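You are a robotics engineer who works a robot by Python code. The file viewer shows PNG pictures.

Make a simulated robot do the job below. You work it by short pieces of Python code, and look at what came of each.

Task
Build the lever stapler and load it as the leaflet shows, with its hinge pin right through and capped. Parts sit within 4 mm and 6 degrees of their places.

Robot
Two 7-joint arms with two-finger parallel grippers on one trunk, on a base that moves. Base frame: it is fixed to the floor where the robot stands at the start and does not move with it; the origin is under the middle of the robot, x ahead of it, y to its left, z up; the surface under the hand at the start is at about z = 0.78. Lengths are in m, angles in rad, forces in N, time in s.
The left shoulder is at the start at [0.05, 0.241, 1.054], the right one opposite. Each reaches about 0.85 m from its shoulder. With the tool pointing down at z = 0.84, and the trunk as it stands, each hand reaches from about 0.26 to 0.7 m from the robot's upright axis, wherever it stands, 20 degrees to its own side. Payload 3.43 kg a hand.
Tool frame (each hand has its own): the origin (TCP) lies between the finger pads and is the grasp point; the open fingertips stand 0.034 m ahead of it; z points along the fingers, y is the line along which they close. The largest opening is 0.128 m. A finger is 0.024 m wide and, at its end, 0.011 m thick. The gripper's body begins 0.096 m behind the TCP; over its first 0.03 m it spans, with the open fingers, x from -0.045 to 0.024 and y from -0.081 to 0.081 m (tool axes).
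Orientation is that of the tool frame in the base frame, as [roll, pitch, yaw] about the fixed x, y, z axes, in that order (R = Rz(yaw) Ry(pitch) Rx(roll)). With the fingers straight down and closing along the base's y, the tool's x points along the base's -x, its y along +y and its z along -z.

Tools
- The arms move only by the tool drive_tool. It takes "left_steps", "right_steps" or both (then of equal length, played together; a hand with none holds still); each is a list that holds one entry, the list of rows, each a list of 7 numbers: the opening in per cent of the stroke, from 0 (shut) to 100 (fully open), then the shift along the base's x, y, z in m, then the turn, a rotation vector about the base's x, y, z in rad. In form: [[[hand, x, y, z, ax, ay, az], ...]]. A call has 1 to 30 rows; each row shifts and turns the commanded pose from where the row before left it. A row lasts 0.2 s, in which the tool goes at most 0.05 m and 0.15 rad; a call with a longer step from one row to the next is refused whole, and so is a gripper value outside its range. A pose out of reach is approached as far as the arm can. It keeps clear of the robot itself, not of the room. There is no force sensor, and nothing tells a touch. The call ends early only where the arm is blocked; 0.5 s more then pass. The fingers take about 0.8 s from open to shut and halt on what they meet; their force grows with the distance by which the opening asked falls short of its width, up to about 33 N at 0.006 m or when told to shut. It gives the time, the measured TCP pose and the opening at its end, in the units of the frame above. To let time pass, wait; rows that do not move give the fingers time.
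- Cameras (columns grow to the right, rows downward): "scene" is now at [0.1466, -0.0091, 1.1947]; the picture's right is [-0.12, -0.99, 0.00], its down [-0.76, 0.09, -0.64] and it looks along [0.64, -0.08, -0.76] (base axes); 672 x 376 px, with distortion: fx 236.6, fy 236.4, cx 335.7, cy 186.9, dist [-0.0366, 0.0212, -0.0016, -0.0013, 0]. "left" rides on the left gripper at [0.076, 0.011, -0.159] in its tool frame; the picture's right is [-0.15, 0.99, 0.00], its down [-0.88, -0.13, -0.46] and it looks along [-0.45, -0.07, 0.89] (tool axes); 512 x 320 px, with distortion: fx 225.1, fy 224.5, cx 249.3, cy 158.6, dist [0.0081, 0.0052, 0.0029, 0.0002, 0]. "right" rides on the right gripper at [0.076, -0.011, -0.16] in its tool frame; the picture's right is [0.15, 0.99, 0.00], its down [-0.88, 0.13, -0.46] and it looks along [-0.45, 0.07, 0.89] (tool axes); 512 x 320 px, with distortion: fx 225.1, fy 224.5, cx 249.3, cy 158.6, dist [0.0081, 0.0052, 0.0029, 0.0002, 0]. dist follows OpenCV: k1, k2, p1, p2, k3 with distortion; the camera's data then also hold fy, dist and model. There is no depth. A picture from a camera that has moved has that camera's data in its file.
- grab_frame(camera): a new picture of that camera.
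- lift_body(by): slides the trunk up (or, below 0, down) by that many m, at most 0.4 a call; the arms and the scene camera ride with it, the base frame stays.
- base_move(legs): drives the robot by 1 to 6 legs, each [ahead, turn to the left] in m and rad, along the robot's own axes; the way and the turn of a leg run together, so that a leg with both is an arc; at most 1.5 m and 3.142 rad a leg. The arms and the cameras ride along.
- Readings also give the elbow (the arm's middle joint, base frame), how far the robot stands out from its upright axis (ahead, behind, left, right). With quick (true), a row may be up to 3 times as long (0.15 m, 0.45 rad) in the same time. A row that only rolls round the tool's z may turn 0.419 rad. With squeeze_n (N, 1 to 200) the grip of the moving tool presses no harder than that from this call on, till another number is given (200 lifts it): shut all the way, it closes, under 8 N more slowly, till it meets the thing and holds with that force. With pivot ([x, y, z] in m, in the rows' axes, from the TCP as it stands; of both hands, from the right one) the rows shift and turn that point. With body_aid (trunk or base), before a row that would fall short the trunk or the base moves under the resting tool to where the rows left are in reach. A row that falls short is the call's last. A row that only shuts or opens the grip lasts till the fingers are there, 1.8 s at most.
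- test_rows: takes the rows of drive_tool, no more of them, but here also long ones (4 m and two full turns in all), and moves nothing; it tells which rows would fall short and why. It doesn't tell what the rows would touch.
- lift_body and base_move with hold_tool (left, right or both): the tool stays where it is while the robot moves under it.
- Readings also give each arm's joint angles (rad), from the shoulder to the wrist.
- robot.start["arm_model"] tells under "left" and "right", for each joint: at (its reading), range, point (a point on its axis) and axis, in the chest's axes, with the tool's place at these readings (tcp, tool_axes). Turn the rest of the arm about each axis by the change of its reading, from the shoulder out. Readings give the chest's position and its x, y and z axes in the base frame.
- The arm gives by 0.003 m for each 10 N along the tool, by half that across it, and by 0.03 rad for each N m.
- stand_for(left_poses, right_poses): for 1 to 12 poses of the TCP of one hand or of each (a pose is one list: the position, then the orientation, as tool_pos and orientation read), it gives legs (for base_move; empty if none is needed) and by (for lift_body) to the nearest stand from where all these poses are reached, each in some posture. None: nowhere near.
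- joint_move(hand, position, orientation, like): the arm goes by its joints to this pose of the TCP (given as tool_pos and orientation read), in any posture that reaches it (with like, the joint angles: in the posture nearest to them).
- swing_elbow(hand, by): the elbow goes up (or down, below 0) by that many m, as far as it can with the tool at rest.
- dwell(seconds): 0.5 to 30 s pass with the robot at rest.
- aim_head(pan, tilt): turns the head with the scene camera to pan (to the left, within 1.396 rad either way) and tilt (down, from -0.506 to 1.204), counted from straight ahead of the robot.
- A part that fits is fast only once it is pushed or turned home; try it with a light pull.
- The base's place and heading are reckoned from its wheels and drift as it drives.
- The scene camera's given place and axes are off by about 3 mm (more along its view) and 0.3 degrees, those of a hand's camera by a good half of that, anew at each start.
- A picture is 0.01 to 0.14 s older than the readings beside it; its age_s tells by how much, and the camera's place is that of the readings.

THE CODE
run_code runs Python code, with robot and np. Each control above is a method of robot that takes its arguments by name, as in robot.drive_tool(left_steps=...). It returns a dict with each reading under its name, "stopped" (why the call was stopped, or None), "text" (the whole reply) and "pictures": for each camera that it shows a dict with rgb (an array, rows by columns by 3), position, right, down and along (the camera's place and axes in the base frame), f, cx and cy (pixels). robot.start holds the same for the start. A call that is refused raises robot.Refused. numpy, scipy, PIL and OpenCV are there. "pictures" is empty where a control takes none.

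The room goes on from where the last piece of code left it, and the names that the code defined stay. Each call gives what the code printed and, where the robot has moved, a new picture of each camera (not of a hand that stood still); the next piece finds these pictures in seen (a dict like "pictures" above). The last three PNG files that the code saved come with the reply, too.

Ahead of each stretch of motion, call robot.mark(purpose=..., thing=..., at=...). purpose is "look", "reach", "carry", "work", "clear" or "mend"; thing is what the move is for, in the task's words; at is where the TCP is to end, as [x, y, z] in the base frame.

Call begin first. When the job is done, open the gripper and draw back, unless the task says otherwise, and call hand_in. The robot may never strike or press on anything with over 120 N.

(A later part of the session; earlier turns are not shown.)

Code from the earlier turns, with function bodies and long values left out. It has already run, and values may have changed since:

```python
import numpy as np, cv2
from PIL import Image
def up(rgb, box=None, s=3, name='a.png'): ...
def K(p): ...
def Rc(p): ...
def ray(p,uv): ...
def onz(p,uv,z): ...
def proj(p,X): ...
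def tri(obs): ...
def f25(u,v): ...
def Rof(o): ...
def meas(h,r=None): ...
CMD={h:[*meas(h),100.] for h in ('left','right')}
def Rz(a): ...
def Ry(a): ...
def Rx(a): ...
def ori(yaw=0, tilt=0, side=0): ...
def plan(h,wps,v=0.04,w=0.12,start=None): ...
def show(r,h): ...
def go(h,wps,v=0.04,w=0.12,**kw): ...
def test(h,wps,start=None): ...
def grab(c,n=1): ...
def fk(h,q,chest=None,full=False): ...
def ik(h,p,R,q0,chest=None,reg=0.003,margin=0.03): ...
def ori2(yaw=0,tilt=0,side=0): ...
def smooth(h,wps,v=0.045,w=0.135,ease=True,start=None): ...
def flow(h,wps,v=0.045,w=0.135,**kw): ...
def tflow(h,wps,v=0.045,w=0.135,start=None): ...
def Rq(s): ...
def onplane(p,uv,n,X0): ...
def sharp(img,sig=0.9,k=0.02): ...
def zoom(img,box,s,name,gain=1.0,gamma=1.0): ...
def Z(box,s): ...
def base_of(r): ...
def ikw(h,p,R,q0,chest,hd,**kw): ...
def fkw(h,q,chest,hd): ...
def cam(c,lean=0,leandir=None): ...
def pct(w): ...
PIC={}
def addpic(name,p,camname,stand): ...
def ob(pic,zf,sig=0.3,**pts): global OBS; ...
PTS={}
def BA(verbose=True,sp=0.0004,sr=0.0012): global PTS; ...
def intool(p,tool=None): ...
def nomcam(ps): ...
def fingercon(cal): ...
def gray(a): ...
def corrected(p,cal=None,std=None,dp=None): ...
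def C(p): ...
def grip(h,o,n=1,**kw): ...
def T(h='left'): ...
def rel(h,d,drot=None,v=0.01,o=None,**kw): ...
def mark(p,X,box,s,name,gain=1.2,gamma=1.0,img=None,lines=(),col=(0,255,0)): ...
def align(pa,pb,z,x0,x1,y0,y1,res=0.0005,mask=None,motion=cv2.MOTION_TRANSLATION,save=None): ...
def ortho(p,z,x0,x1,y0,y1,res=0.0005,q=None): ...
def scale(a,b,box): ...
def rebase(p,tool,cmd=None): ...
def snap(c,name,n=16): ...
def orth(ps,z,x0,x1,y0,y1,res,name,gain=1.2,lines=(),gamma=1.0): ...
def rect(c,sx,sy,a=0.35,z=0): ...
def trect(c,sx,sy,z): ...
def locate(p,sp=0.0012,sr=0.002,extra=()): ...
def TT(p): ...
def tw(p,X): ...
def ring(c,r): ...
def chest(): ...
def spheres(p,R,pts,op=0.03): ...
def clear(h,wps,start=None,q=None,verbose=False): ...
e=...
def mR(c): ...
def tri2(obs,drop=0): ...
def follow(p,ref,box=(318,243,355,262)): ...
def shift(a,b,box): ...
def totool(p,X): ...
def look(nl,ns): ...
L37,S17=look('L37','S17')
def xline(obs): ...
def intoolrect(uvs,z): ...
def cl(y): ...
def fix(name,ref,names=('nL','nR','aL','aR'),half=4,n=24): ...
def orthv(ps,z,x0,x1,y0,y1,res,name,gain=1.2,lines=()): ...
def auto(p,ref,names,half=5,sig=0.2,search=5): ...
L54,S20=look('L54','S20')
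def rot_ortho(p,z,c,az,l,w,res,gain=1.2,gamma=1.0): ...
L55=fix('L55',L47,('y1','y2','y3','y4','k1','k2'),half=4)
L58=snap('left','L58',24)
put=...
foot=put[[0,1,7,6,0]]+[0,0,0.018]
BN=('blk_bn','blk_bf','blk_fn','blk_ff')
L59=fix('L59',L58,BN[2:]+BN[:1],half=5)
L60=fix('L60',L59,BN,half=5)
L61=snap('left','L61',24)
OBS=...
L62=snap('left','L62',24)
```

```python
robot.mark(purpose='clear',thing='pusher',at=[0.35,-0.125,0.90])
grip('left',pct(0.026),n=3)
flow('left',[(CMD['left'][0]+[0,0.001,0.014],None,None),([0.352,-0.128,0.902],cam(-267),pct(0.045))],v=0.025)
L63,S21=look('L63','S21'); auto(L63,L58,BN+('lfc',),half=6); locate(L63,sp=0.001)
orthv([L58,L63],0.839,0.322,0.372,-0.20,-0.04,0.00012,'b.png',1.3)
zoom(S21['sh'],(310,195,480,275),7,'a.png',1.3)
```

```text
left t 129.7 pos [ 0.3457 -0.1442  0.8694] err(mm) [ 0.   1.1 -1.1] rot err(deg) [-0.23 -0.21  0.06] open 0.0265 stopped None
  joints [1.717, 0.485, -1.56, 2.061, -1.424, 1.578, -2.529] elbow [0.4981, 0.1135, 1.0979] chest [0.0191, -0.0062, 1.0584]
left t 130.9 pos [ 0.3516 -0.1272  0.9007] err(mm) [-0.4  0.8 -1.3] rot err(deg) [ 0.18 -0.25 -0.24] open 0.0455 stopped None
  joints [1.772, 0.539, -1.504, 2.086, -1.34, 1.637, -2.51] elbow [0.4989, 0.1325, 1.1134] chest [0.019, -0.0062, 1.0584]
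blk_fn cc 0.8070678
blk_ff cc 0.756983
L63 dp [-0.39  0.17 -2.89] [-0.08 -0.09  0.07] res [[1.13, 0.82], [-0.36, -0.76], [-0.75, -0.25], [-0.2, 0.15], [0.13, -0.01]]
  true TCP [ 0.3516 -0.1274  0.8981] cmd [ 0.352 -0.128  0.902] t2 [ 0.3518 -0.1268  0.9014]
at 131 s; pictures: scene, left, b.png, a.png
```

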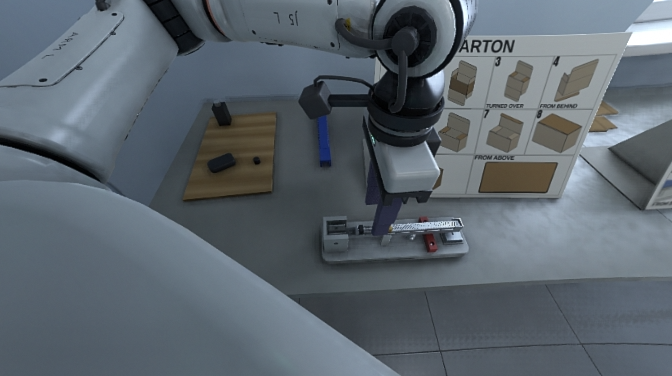

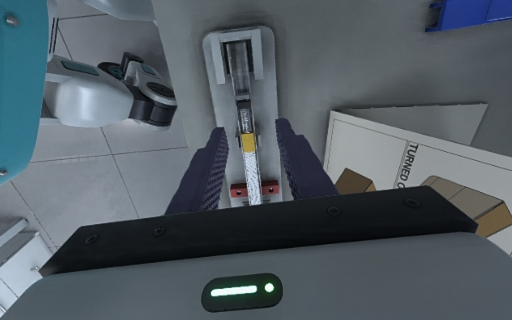

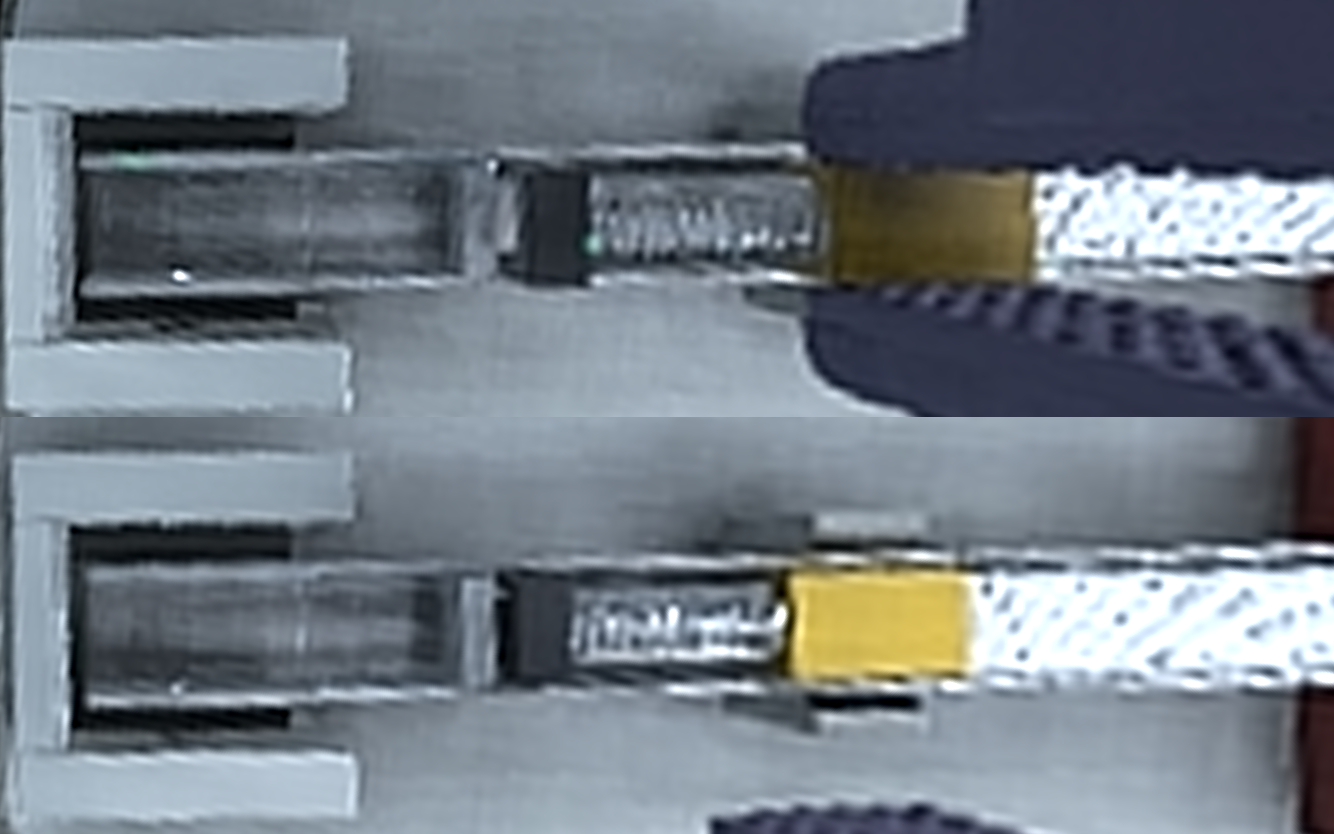

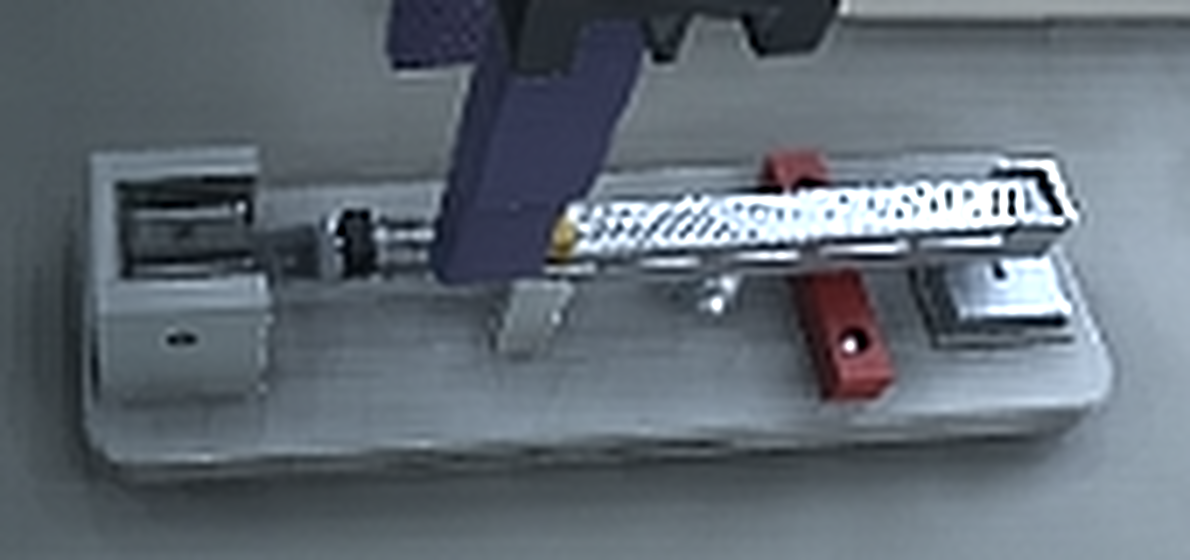

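```python
def blue(p):
    a=p['avg'].astype(float); return (a[...,2]>1.6*a[...,0]+10)&(a[...,2]>1.35*a[...,1]+5)&(a[...,2]>40)
for n,p in PIC.items():
    if 'avg' in p:
        m=blue(p); 
        if m.sum()>500: 
            ys,xs=np.nonzero(m); print(n,m.sum(),xs.min(),xs.max(),ys.min(),ys.max(),np.round(p['position'],3))
```

```text
S2 752 319 338 100 173 [ 0.148 -0.008  1.192]
S3 766 316 330 86 163 [ 0.152 -0.048  1.188]
L2 845 303 356 143 194 [ 0.331 -0.005  1.201]
S4 748 316 330 87 164 [ 0.152 -0.048  1.192]
S5 747 316 330 88 165 [ 0.152 -0.048  1.195]
S6 748 316 330 87 164 [ 0.153 -0.048  1.194]
S7 747 316 458 88 230 [ 0.152 -0.048  1.194]
S8 750 316 330 87 164 [ 0.152 -0.048  1.194]
L21 1343 0 128 213 277 [ 0.338 -0.256  1.04 ]
S9 750 316 330 88 164 [ 0.153 -0.048  1.194]
S10 750 316 330 88 165 [ 0.152 -0.048  1.195]
L28 8147 0 275 0 57 [0.746 0.001 0.995]
S11 766 316 330 87 164 [ 0.152 -0.048  1.192]
L31 1290 0 104 0 25 [ 0.747 -0.026  0.971]
S12 746 316 330 87 164 [ 0.153 -0.048  1.193]
S13 750 316 330 87 164 [ 0.153 -0.048  1.193]
S14 746 316 330 87 163 [ 0.153 -0.048  1.193]
S15 746 316 330 87 164 [ 0.152 -0.048  1.192]
S16 751 316 330 87 164 [ 0.152 -0.048  1.192]
L37 2159 0 139 204 268 [ 0.341 -0.248  1.052]
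S17 748 316 330 87 164 [ 0.152 -0.048  1.192]
L38 4901 0 119 0 97 [0.472 0.051 1.018]
L39 2929 0 92 0 71 [0.472 0.052 0.988]
L40 2848 0 89 0 71 [0.472 0.052 0.988]
S18 751 316 330 87 164 [ 0.152 -0.048  1.191]
S19 751 316 330 87 164 [ 0.153 -0.048  1.192]
L50 1325 0 129 211 274 [ 0.336 -0.26   1.043]
L51 1175 0 125 215 277 [ 0.338 -0.262  1.036]
L52 1077 0 124 217 279 [ 0.338 -0.26   1.032]
L53 876 0 68 236 283 [ 0.337 -0.262  1.026]
L54 2792 0 123 181 228 [ 0.345 -0.227  1.055]
S20 739 316 330 87 164 [ 0.153 -0.048  1.192]
L63 1977 425 511 0 31 [ 0.359 -0.051  1.061]
S21 504 317 330 115 164 [ 0.152 -0.048  1.196]
at 131 s; pictures: none, as the robot has not moved
```

```python
a=zoom(PIC['L28']['sh'],(0,0,290,70),5,'a.png',1.6,0.8)
b=zoom(L54['sh'],(0,170,145,240),10,'a.png',1.6,0.8)
Image.fromarray(np.vstack([a,b])).save('a.png')
a=zoom(PIC['L38']['sh'],(0,0,130,105),6,'b.png',1.6,0.8)
b=zoom(L63['sh'],(412,0,512,42),7,'b.png',1.6,0.8)
im=np.zeros((630,780+700,3),np.uint8); im[:,:780]=a; im[:294,780:]=b
im[300:630,780:780+550]=zoom(PIC['L2']['sh'],(280,135,390,201),5,'b.png',1.6,0.8)
Image.fromarray(im).save('b.png')
zoom(S20['sh'],(300,78,346,174),10,'c.png',1.6,0.8)
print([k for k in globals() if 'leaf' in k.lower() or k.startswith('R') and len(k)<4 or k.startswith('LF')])
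import os; print(os.listdir('.'))
```

```text
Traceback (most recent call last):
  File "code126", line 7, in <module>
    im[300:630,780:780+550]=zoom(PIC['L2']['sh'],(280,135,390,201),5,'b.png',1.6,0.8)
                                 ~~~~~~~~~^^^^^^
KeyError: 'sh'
at 131 s; pictures: a.png, b.png
```

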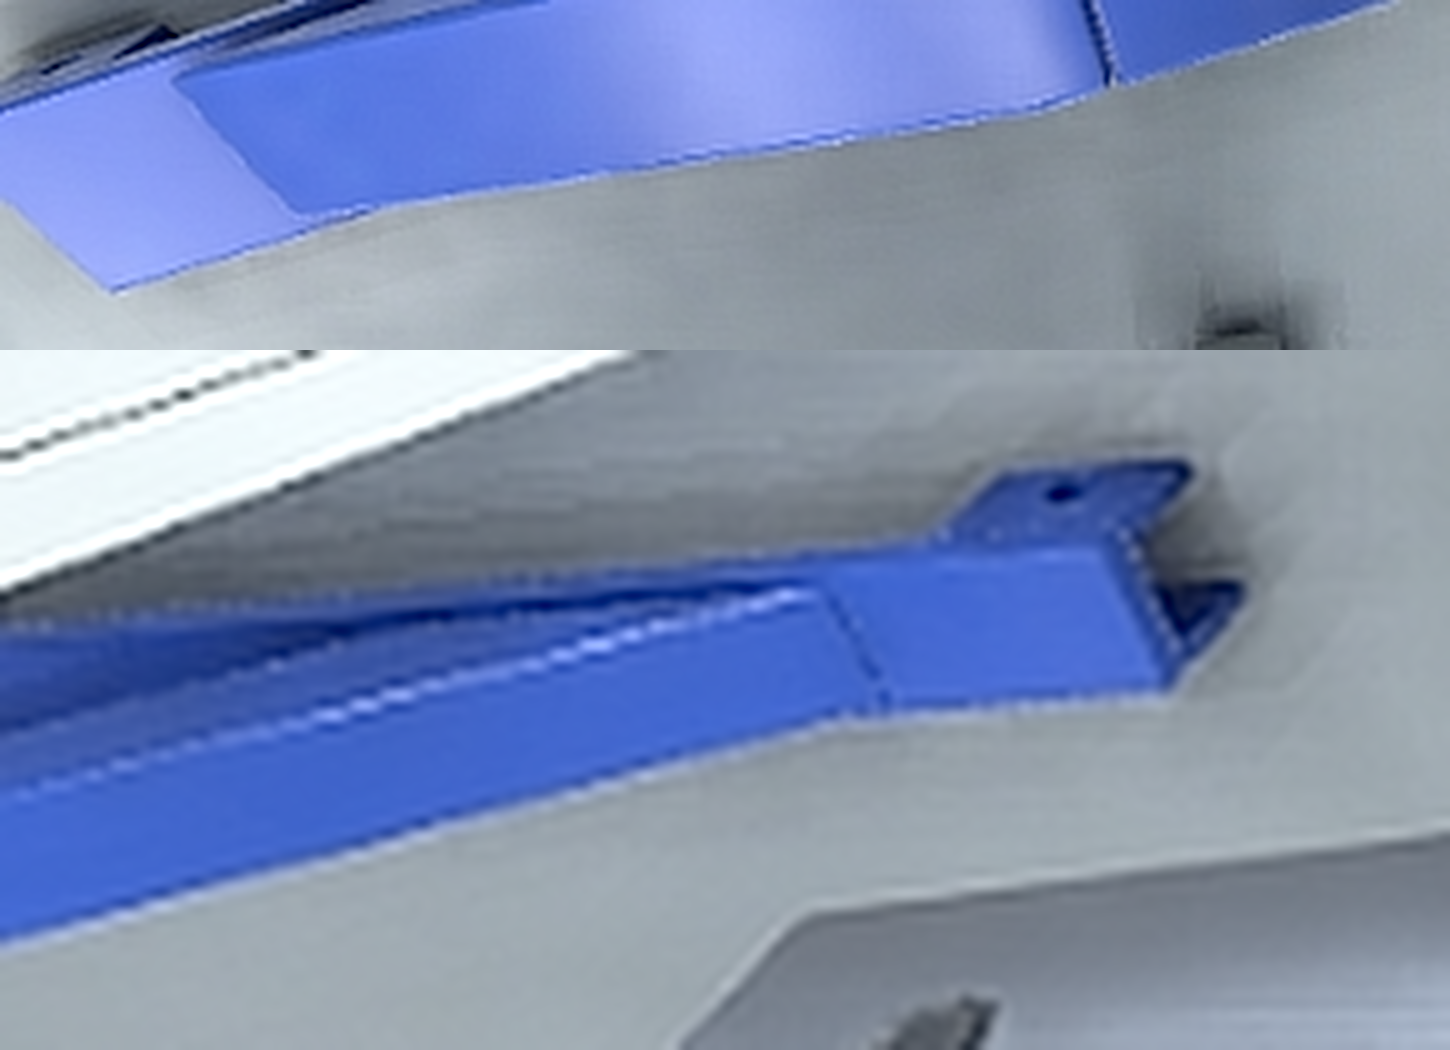

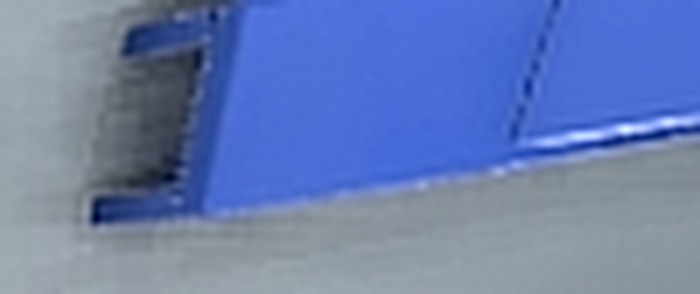

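```python
for n,p in PIC.items():
    if 'avg' in p and 'sh' not in p: p['sh']=sharp(p['avg'],0.6,0.05)
a=zoom(PIC['L38']['sh'],(0,0,130,105),6,'b.png',1.6,0.8)
im=np.zeros((630,780+770,3),np.uint8); im[:,:780]=a
im[:462,780:]=zoom(PIC['L2']['sh'],(280,135,390,201),7,'b.png',1.6,0.8)
Image.fromarray(im).save('b.png')
zoom(S20['sh'],(300,78,346,174),10,'c.png',1.6,0.8)
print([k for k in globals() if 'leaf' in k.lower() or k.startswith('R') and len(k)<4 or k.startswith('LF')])
import os; print(os.listdir('.'))
zoom(PIC['R1']['sh'],(0,0,512,320),2.5,'a.png',1.0)
```

```text
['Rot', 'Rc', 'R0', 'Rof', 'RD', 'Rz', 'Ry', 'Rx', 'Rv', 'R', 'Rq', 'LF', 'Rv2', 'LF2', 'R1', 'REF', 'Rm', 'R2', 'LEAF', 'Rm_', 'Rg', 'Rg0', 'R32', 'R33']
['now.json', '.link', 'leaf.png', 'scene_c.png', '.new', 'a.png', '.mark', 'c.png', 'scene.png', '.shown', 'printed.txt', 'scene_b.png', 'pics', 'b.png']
at 131 s; pictures: b.png, c.png, a.png
```

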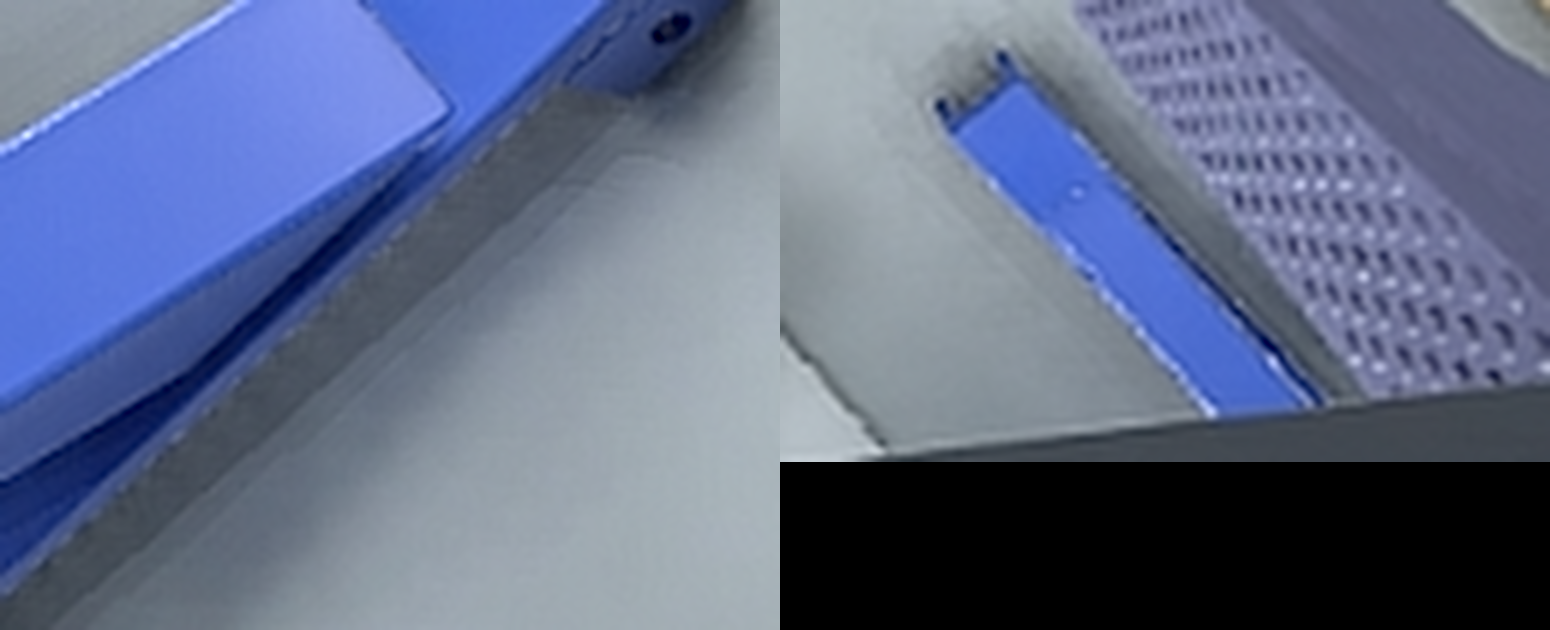

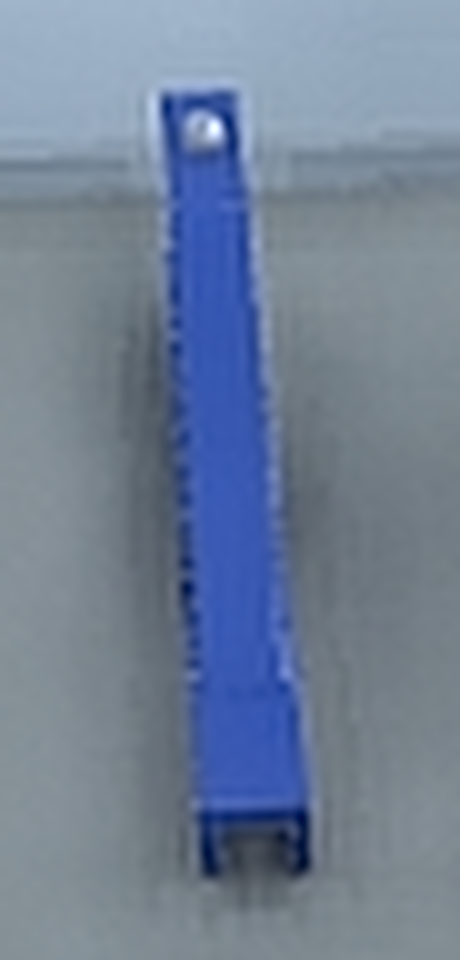

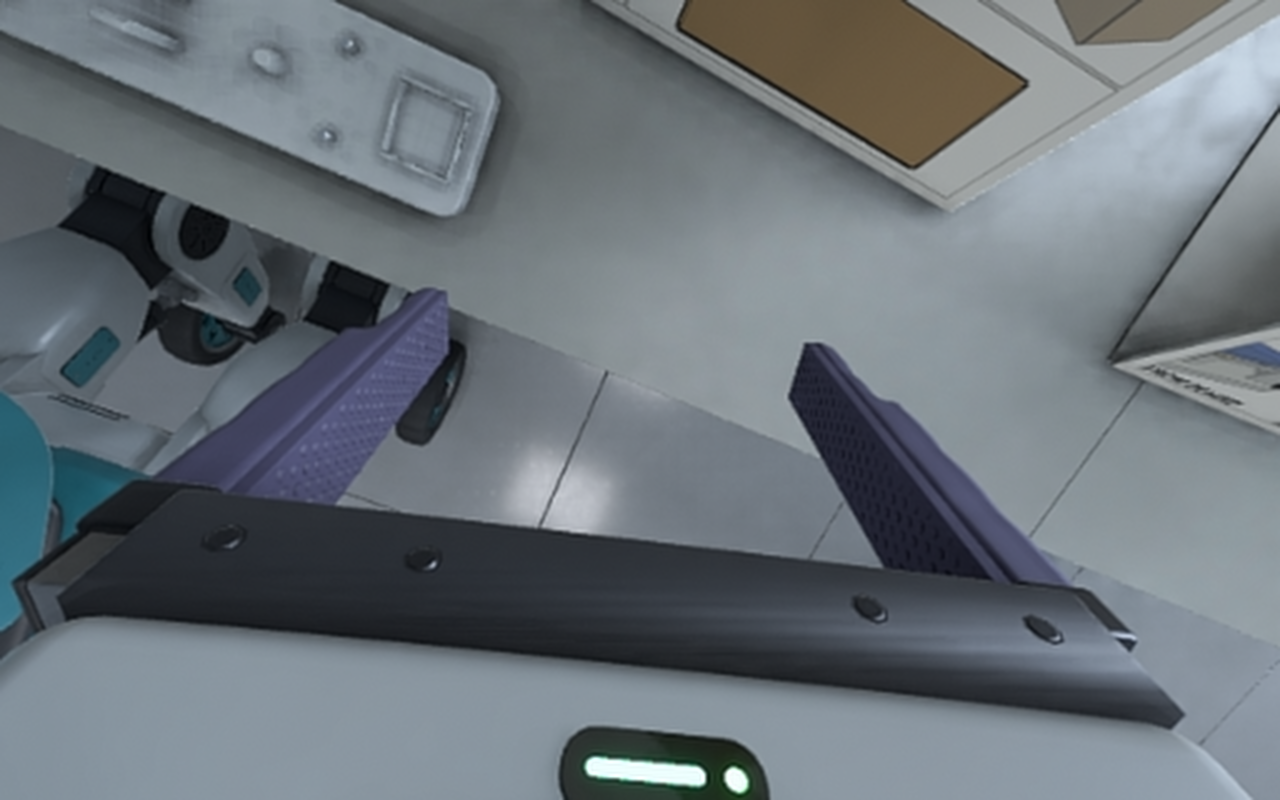

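View /leaf.png

```text
The path /leaf.png does not exist. Please provide a valid path.
```

```python
print(os.getcwd())
for k in ['LF','LF2','LEAF']:
    v=globals()[k]; print(k,type(v),getattr(v,'shape',None), list(v.keys()) if isinstance(v,dict) else '')
im=Image.open('leaf.png'); print(im.size); im.save('a.png')
```

```text
/workdir/runs/start0
LF <class 'dict'> None ['position', 'right', 'down', 'along', 'f', 'cx', 'cy', 'fy', 'dist', 'model', 'age_s', 'rgb', 'avg']
LF2 <class 'dict'> None ['position', 'right', 'down', 'along', 'f', 'cx', 'cy', 'fy', 'dist', 'model', 'age_s', 'rgb', 'avg']
LEAF <class 'numpy.ndarray'> (4, 3) 
(1792, 840)
at 131 s; pictures: a.png
```

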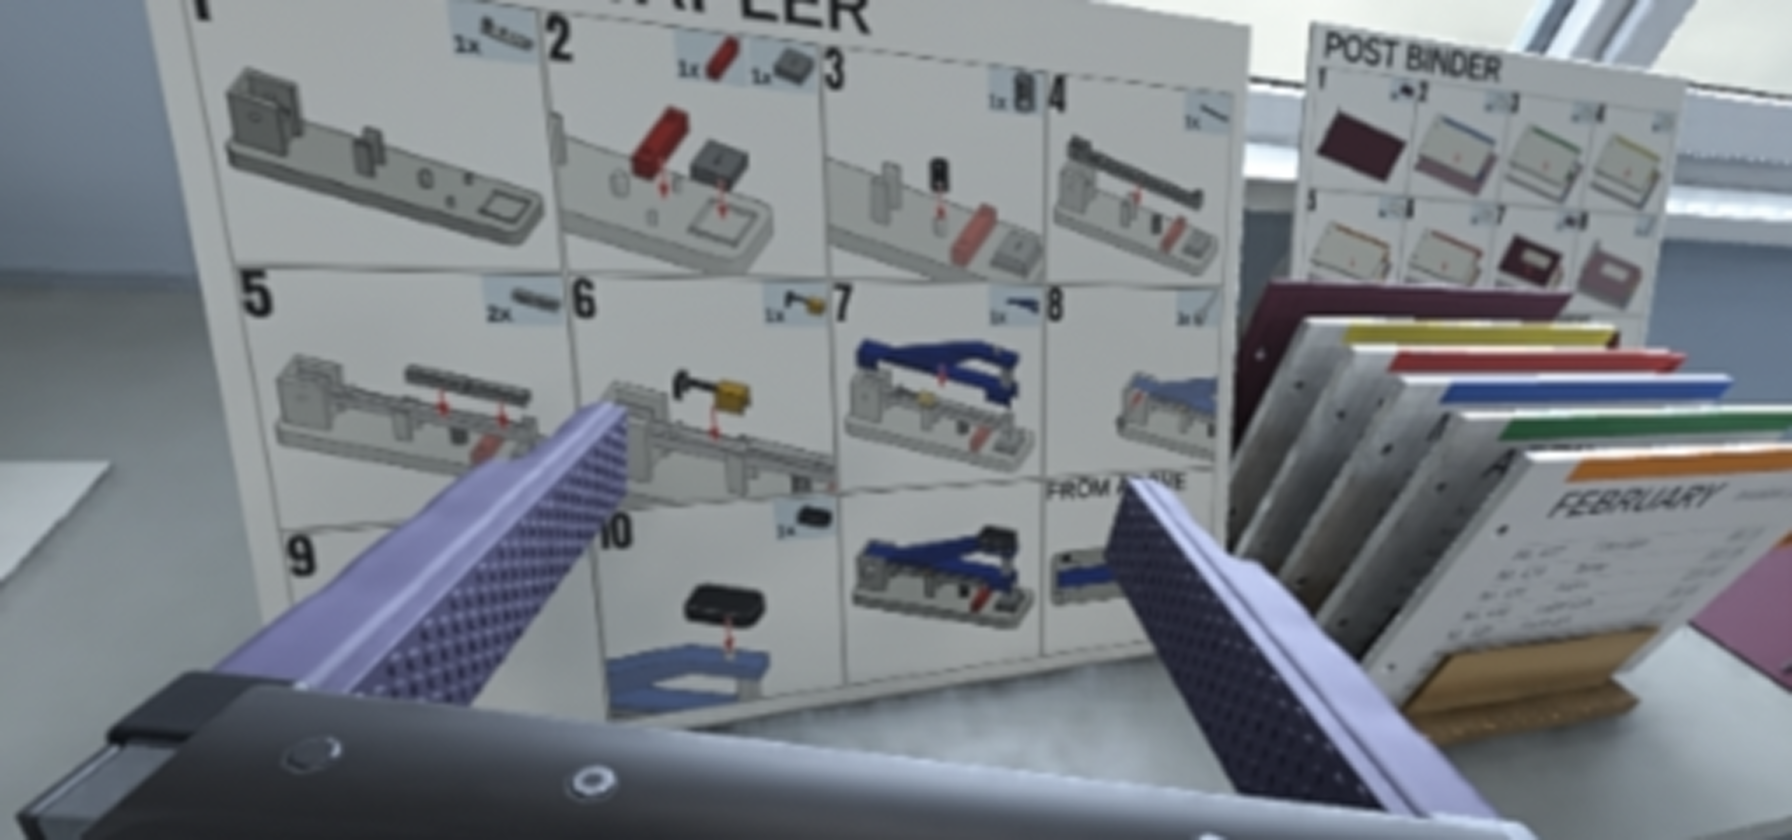

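```python
L28=PIC['L28'];L38=PIC['L38']
z54=Z((0,170),10); z63=Z((412,0),7); zS=Z((300,78),10); z38=Z((0,0),6); z28=Z((0,0),5)
def T3(name,obs):
    X,r=tri([(C(p),uv) for p,uv in obs]); print(name,np.round(X*1000,1),[x.tolist() for x in r]); return X
LV={}
LV['rm']=T3('rear -y',[(L54,z54(1110,190)),(L63,z63(205,214)),(S20,zS(305,800))])
LV['rp']=T3('rear +y',[(L54,z54(1172,340)),(S20,zS(200,803))])
LV['hm']=T3('handle start -y',[(L54,z54(820,243)),(L63,z63(515,145))])
LV['hp']=T3('handle start +y',[(L54,z54(888,355)),(L38,z38(447,113))])
LV['lm']=T3('lug rear bottom -y',[(L54,z54(1190,115)),(L63,z63(92,222)),(S20,zS(310,872))])
for uv in [(180,75),(300,215),(110,290),(1108,85)]:
    for uvS in [(168,205),(244,203),(160,93),(233,92)]:
        X,r=tri([(C(L28),z28(*uv)),(C(S20),zS(*uvS))]); print(uv,uvS,np.round(X*1000,1),np.round(np.abs(r).max(),1))
zoom(L28['sh'],(0,0,512,320),2.5,'a.png',1.2)
```

```text
rear -y [549.1 -59.2 800.7] [[-0.43, 0.47], [0.88, -0.36], [0.28, 0.55]]
rear +y [548.1 -34.5 802.3] [[-0.66, 0.45], [0.11, 0.41]]
handle start -y [587.6 -55.6 802.5] [[1.07, -0.34], [1.79, -0.12]]
handle start +y [587.6 -35.7 802.8] [[-0.31, 0.04], [0.5, -0.05]]
lug rear bottom -y [547.2 -59.3 780.6] [[0.52, -0.18], [0.64, -0.11], [0.02, -0.06]]
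(180, 75) (168, 205) [658.9 -25.5 887.8] 16.8
(180, 75) (244, 203) [657.8 -34.6 887. ] 36.7
(180, 75) (160, 93) [674.  -23.5 907. ] 24.3
(180, 75) (233, 92) [672.8 -32.1 906. ] 45.7
(300, 215) (168, 205) [659.  -31.1 888.6] 2.3
(300, 215) (244, 203) [657.6 -40.3 887.2] 20.4
(300, 215) (160, 93) [673.9 -28.1 907.4] 9.1
(300, 215) (233, 92) [672.4 -36.9 906. ] 28.7
(110, 290) (168, 205) [645.3 -31.2 896.7] 3.6
(110, 290) (244, 203) [643.6 -40.2 895.5] 21.0
(110, 290) (160, 93) [662.2 -28.2 913.7] 10.4
(110, 290) (233, 92) [660.2 -36.9 912.5] 28.9
(1108, 85) (168, 205) [726.2 -38.1 852.8] 19.1
(1108, 85) (244, 203) [727.3 -49.3 848.1] 0.4
(1108, 85) (160, 93) [730.3 -33.6 879.7] 12.0
(1108, 85) (233, 92) [731.1 -44.  875.5] 8.2
at 131 s; pictures: a.png
```

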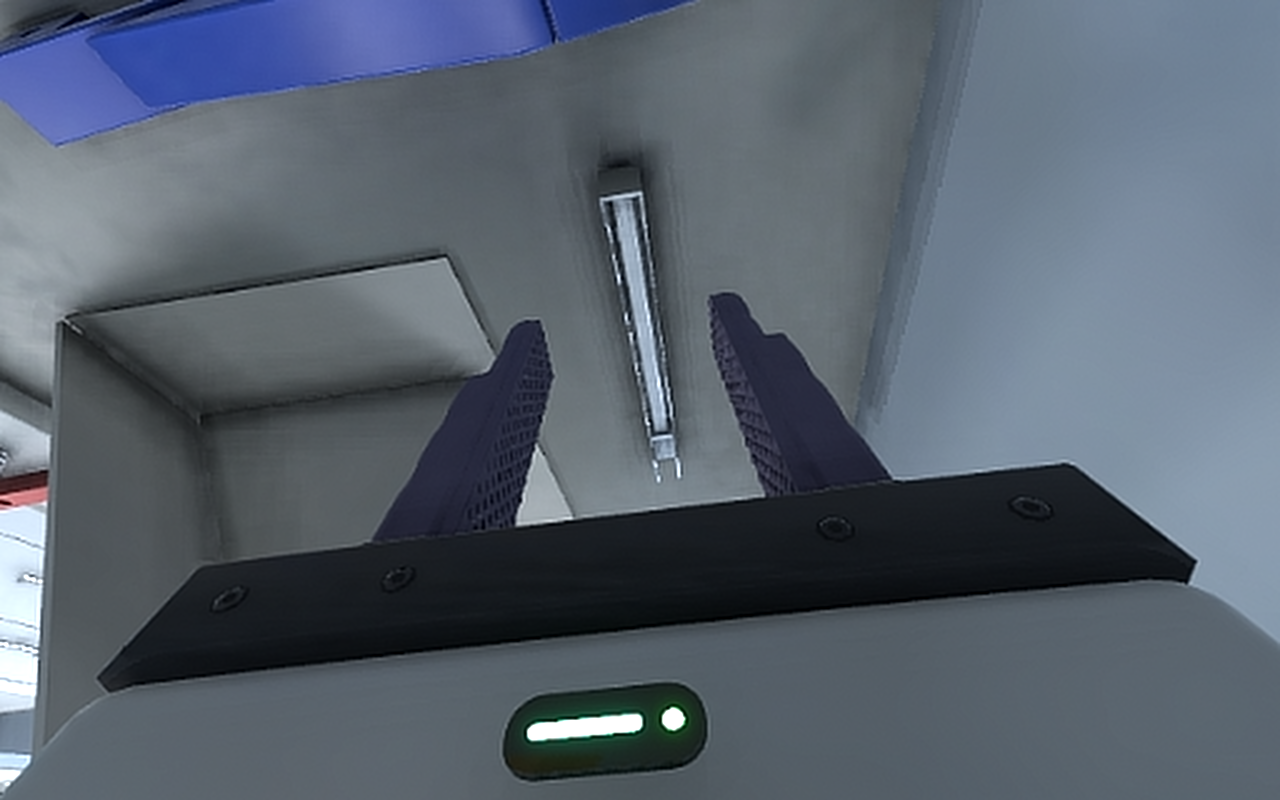

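```python
def side(p,O,az,off,u0,u1,z0,z1,res,gain=1.6,gamma=0.8):
    a=np.radians(az); u=np.array([np.cos(a),np.sin(a),0]); v=np.array([-np.sin(a),np.cos(a),0])
    U,Zz=np.meshgrid(np.arange(u0,u1,res),np.arange(z1,z0,-res))
    X=np.array([O[0],O[1],0])+off*v+U[...,None]*u+Zz[...,None]*np.array([0,0,1.])
    uv=proj(C(p),X.reshape(-1,3)).reshape(*U.shape,2).astype(np.float32)
    im=cv2.remap(p['sh'].astype(np.float32),uv[...,0],uv[...,1],cv2.INTER_CUBIC)
    im=(255*(np.clip(im*gain,0,255)/255)**gamma).astype(np.uint8).copy()
    for k in np.arange(np.ceil(u0*100)/100,u1,0.01):
        for z in np.arange(np.ceil(z0*100)/100,z1,0.01): cv2.circle(im,(int(round((k-u0)/res)),int(round((z1-z)/res))),1,(255,255,0),-1)
    return im
O=np.array([0.5486,-0.0469]); az=2.6
ims=[side(L54,O,az,-0.0125,-0.01,0.16,0.775,0.845,0.000125),side(L38,O,az,0.0125,-0.01,0.16,0.775,0.845,0.000125)]
Image.fromarray(np.vstack(ims)).save('a.png')
ims=[side(L37,O,az,-0.0125,-0.01,0.25,0.775,0.865,0.0002),side(PIC['L21'],O,az,-0.0125,-0.01,0.25,0.775,0.865,0.0002)]
Image.fromarray(np.vstack(ims)).save('b.png')
```

```text
at 131 s; pictures: a.png, b.png
```

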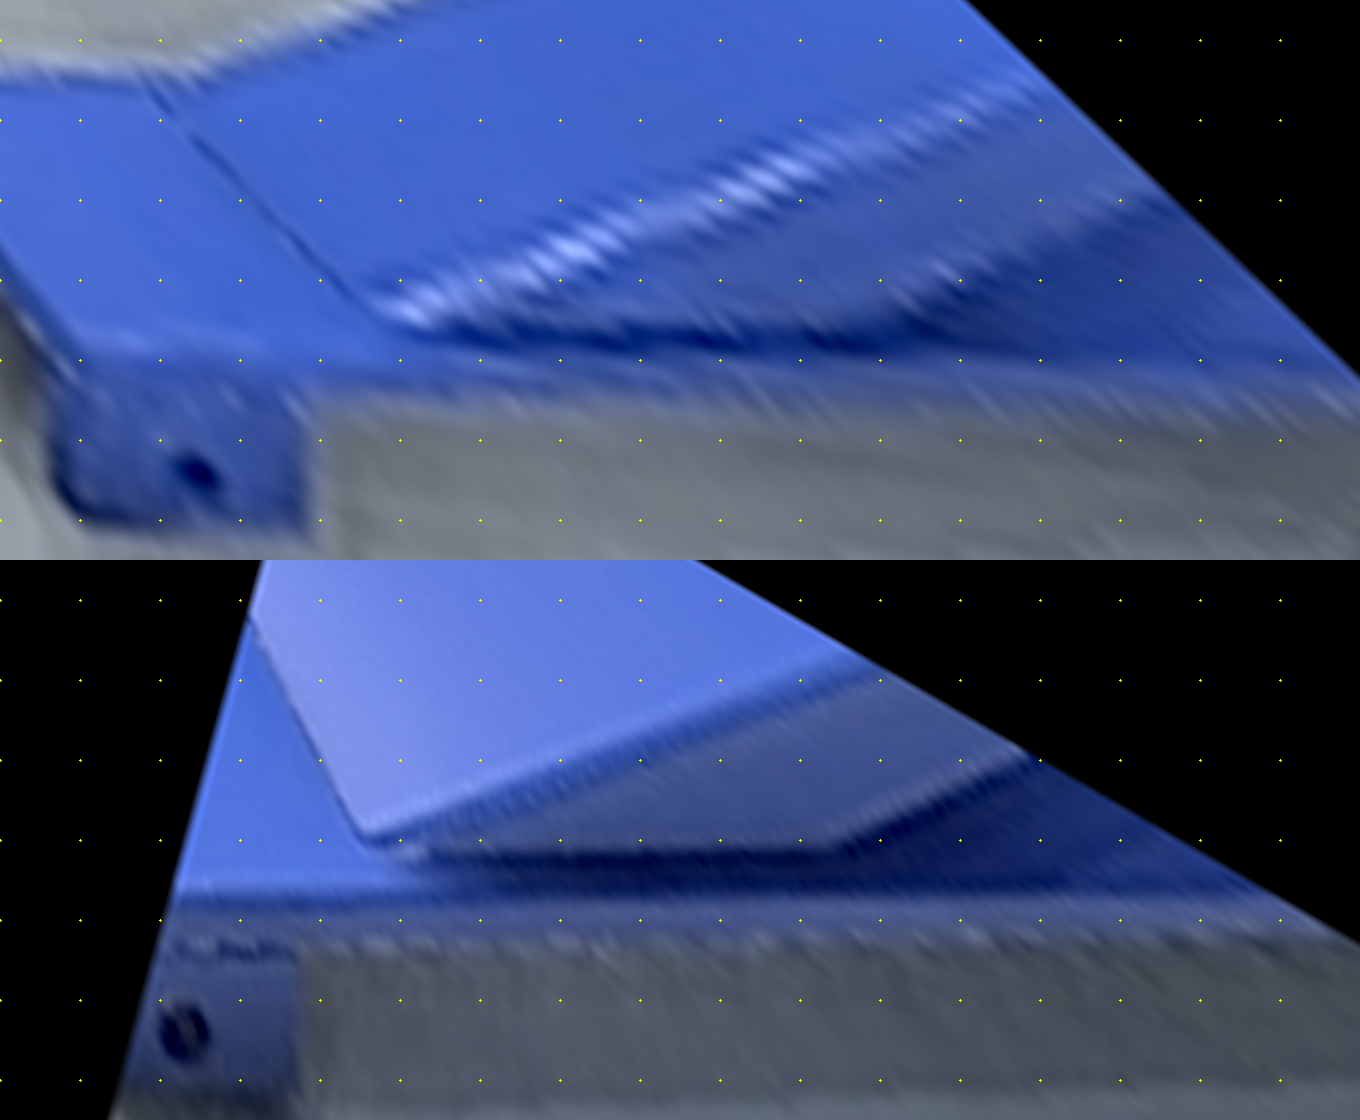

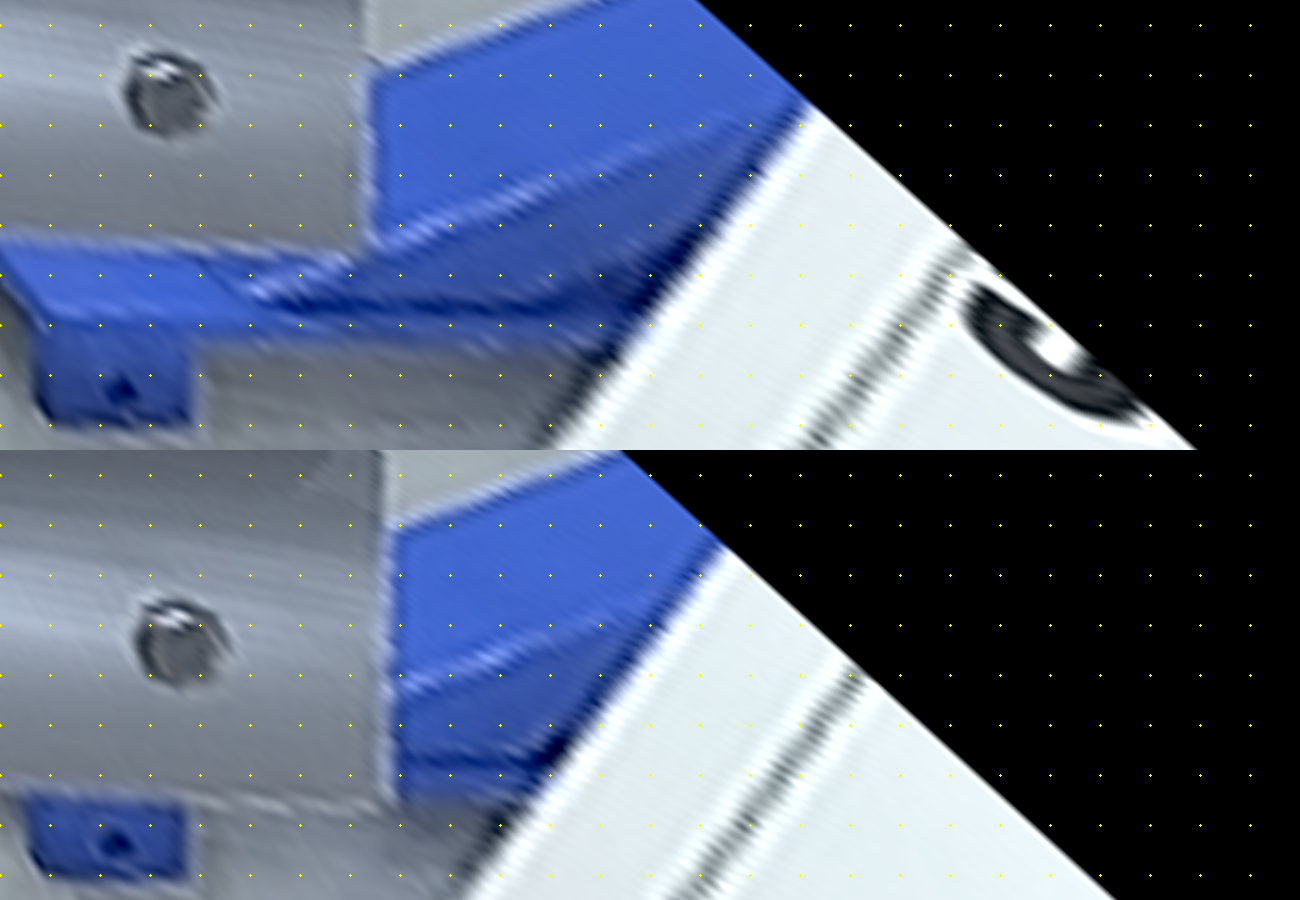

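```python
az=2.6; uL=np.array([np.cos(np.radians(az)),np.sin(np.radians(az)),0]); O3=np.r_[O,0]
lean=8
Rl=cam(az-180,lean)
tip=O3+uL*0.108+[0,0,0.809]; tcp=tip-Rl[:,2]*0.034; print(tcp,Rl[:,2])
pre=tcp+[-0.008,0,0.045]
wpsL=[([0.385,-0.055,0.925],cam(-245),pct(0.045)),([0.47,-0.01,0.93],cam(-215,3),pct(0.045)),([0.58,-0.03,0.915],cam(-188,7),pct(0.045)),(pre,Rl,pct(0.045))]
q=clear('left',wpsL+[(tcp,Rl,None)],verbose=True)
t=tflow('left',wpsL+[(tcp,Rl,None)]); print(t['text'])
```

```text
[ 0.6612 -0.0418  0.8427] [-0.139  -0.0063 -0.9903]
0 [ 0.3566 -0.1107  0.9081] [ 1.79  0.6  -1.49  2.13 -1.31  1.64 -2.45] 0.0 0.094 finger
1 [ 0.3666 -0.0843  0.9171] [ 1.81  0.7  -1.48  2.18 -1.28  1.66 -2.37] 0.0 0.103 finger
2 [ 0.3788 -0.0628  0.9235] [ 1.83  0.79 -1.48  2.21 -1.26  1.68 -2.29] 0.0 0.112 finger
3 [ 0.3931 -0.0468  0.9261] [ 1.84  0.86 -1.48  2.21 -1.25  1.7  -2.24] 0.0 0.12 finger
4 [ 0.4109 -0.032   0.9278] [ 1.85  0.92 -1.5   2.19 -1.24  1.72 -2.2 ] 0.0 0.128 finger
5 [ 0.4317 -0.0195  0.9291] [ 1.85  0.98 -1.51  2.15 -1.25  1.74 -2.16] 0.0 0.122 finger
6 [ 0.4545 -0.0116  0.9299] [ 1.85  1.01 -1.52  2.09 -1.26  1.76 -2.13] 0.0 0.112 finger
7 [ 0.4784 -0.0103  0.9298] [ 1.85  1.01 -1.54  2.   -1.27  1.77 -2.1 ] 0.0 0.099 finger
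8 [ 0.5047 -0.014   0.9277] [ 1.83  0.99 -1.56  1.89 -1.29  1.78 -2.07] 0.0 0.072 body
9 [ 0.5336 -0.0203  0.9236] [ 1.82  0.96 -1.58  1.76 -1.31  1.78 -2.04] 0.0 0.041 body
10 [ 0.565  -0.0272  0.9179] [ 1.8   0.91 -1.6   1.6  -1.32  1.77 -2.03] 0.0 0.017 body
11 [ 0.6021 -0.0339  0.9103] [ 1.78  0.85 -1.61  1.42 -1.34  1.76 -2.05] 0.0 0.017 body
12 [ 0.6413 -0.0404  0.8975] [ 1.75  0.77 -1.63  1.2  -1.36  1.74 -2.1 ] 0.0 0.045 body
13 [ 0.6597 -0.0418  0.8635] [ 1.68  0.74 -1.65  1.11 -1.38  1.68 -2.13] 0.0 0.061 cam
14 [ 0.6612 -0.0418  0.8427] [ 1.65  0.74 -1.66  1.1  -1.39  1.64 -2.14] 0.0 0.062 cam
leaflet clearance (0.016954132306928466, 'body', 10) lowest (np.float64(0.9201095515766012), 'body', 14) q end [ 1.65  0.74 -1.66  1.1  -1.39  1.64 -2.14] elbow [0.5041 0.1927 1.0757]
15 rows
every row is in reach
every row is in reach
at 131 s; pictures: scene
```

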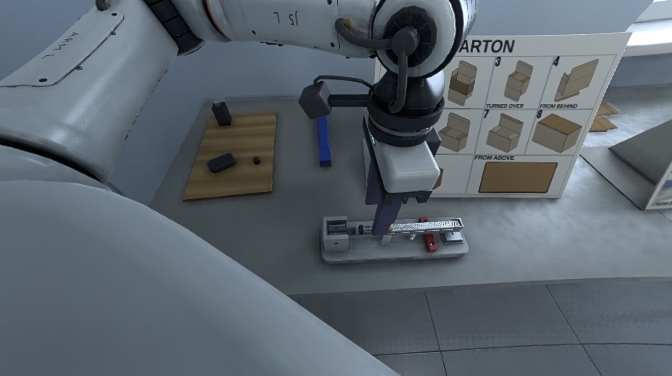

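```python
pre=tcp+[-0.003,0,0.042]
wpsL=[([0.385,-0.05,0.925],cam(-245),pct(0.045)),([0.47,0.005,0.93],cam(-215,3),pct(0.045)),([0.58,0.008,0.92],cam(-188,7),pct(0.045)),([0.645,-0.025,0.902],Rl,pct(0.045)),(pre,Rl,pct(0.045))]
q=clear('left',wpsL)
robot.mark(purpose='reach',thing='lever',at=[float(v) for v in tcp])
flow('left',wpsL)
L64=snap('left','L64',24)
mark(L64,list(LV.values()),(176,0,336,210),5,'a.png',1.4,0.85)
```

```text
leaflet clearance (0.050837282918988834, 'body', 10) lowest (np.float64(0.9621095515766012), 'body', 13) q end [ 1.72  0.74 -1.63  1.1  -1.37  1.73 -2.12] elbow [0.5027 0.1926 1.0923]
left t 134.2 pos [ 0.6626 -0.0411  0.8839] err(mm) [ 4.4  0.7 -0.8] rot err(deg) [ 0.07  0.37 -0.12] open 0.0455 stopped None
  joints [1.721, 0.73, -1.635, 1.075, -1.367, 1.737, -2.143] elbow [0.5026, 0.1891, 1.0883] chest [0.0196, -0.0057, 1.054]
at 134 s; pictures: scene, left, a.png
```

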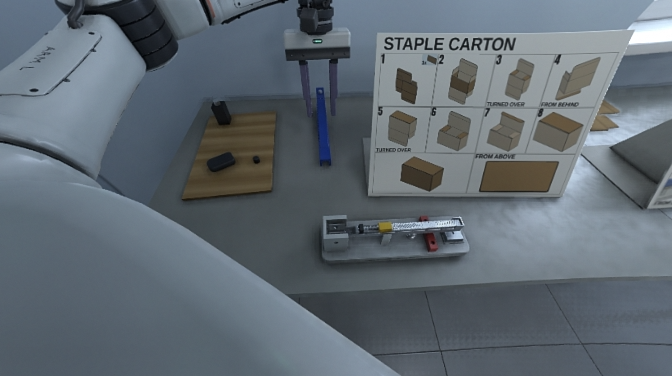

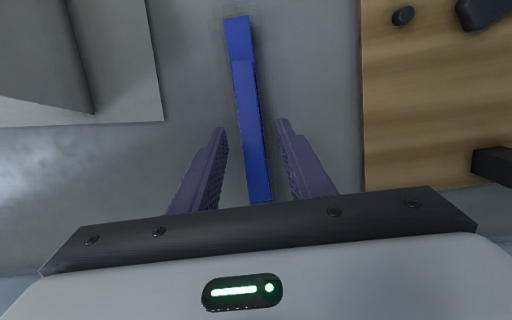

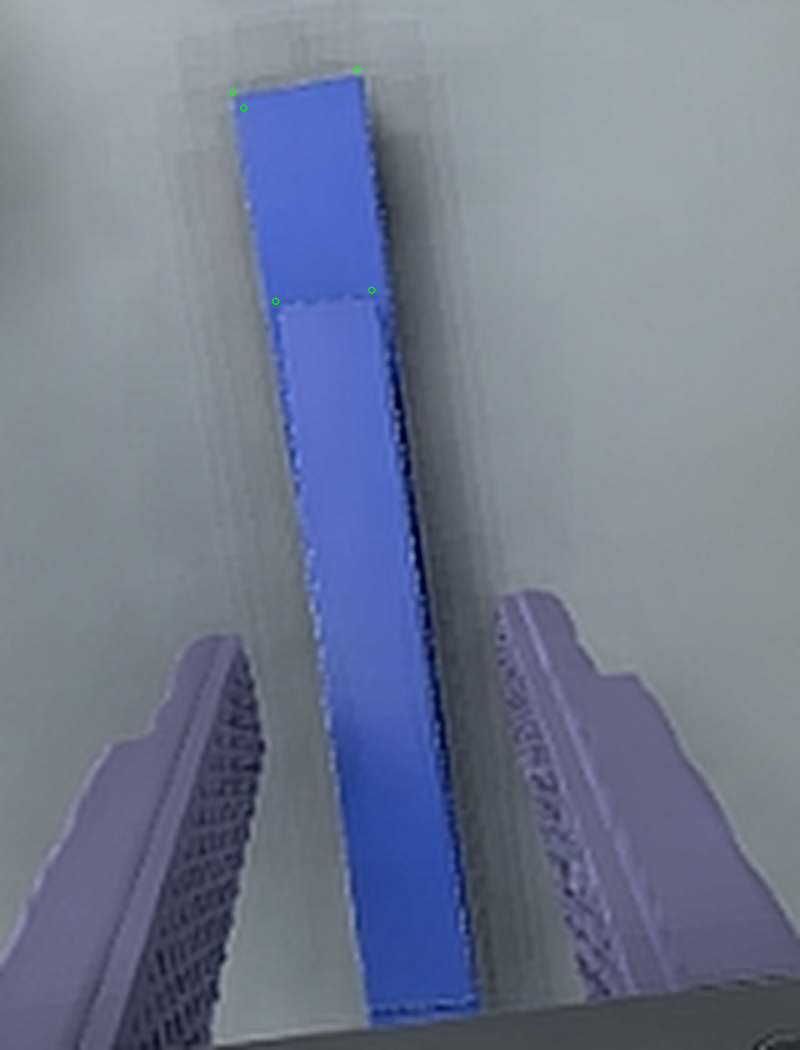

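```python
z64=Z((176,0),5)
auto(L64,L55,('cap',),half=9)
PTS['lrm']=LV['rm'];PTS['lrp']=LV['rp']
ob('L54',z54,lrm=(1110,190),lrp=(1172,340)); ob('L63',z63,lrm=(205,214)); ob('S20',zS,lrm=(305,800),lrp=(200,803))
locate(L64)
LV['rm']=T3('rear -y',[(L54,z54(1110,190)),(L63,z63(205,214)),(S20,zS(305,800)),(L64,z64(234,96))])
LV['rp']=T3('rear +y',[(L54,z54(1172,340)),(S20,zS(200,803)),(L64,z64(363,75))])
LV['km']=T3('kink -y',[(L28,z28(1108,85)),(S20,zS(244,203)),(L64,z64(370,1012))])
LV['kp']=T3('kink +y',[(S20,zS(168,205)),(L64,z64(474,1002))])
def blueness(p):
    a=p['avg'].astype(np.float32); return a[...,2]-a[...,0]*0.5-a[...,1]*0.5
def edges(p,O,az,zfun,us,hw=0.018,res=0.0001):
    a=np.radians(az); u=np.array([np.cos(a),np.sin(a),0]); v=np.array([-np.sin(a),np.cos(a),0]); bl=blueness(p); out=[]
    for uu in us:
        U,V=np.meshgrid(uu+np.arange(-0.003,0.003,0.0005),np.arange(-hw,hw,res)); X=np.array([O[0],O[1],0])+U[...,None]*u+V[...,None]*v; X[...,2]=zfun(U)
        uv=proj(C(p),X.reshape(-1,3)).reshape(*U.shape,2).astype(np.float32); pr=cv2.remap(bl,uv[...,0],uv[...,1],cv2.INTER_LINEAR).mean(1)
        g=np.gradient(cv2.GaussianBlur(pr[:,None],(0,0),4)[:,0]); n=len(g)//2; out.append((uu,V[g[:n].argmax(),0],V[n+g[n:].argmin(),0]))
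    return np.array(out)
e=edges(L64,O,az,lambda U:0.8018,np.arange(0.006,0.13,0.012)); print(np.round(e*1000,2))
Image.fromarray(rot_ortho(L64,0.8018,O+uL[:2]*0.06,az,0.14,0.04,0.0001,1.5,0.8)).save('a.png')
```

```text
cap lost 0.7328973
Traceback (most recent call last):
  File "code133", line 5, in <module>
    locate(L64)
    ~~~~~~^^^^^
  File "code53", line 13, in locate
    s=least_squares(f,np.zeros(6),x_scale=0.001); p['dp']=s.x
  File "code53", line 12, in <lambda>
    f=lambda dp:np.r_[((proj(corrected(p,dp=dp),X)-uv)/sg[:,None]).ravel(),dp/np.r_[[sp]*3,[sr]*3]]
                        ~~~~^^^^^^^^^^^^^^^^^^^^^^
  File "code3", line 14, in proj
    Xc=(X-np.array(p['position']))@Rc(p)
        ~^~~~~~~~~~~~~~~~~~~~~~~~
ValueError: operands could not be broadcast together with shapes (1,0) (3,)
at 134 s; pictures: none, as the robot has not moved
```

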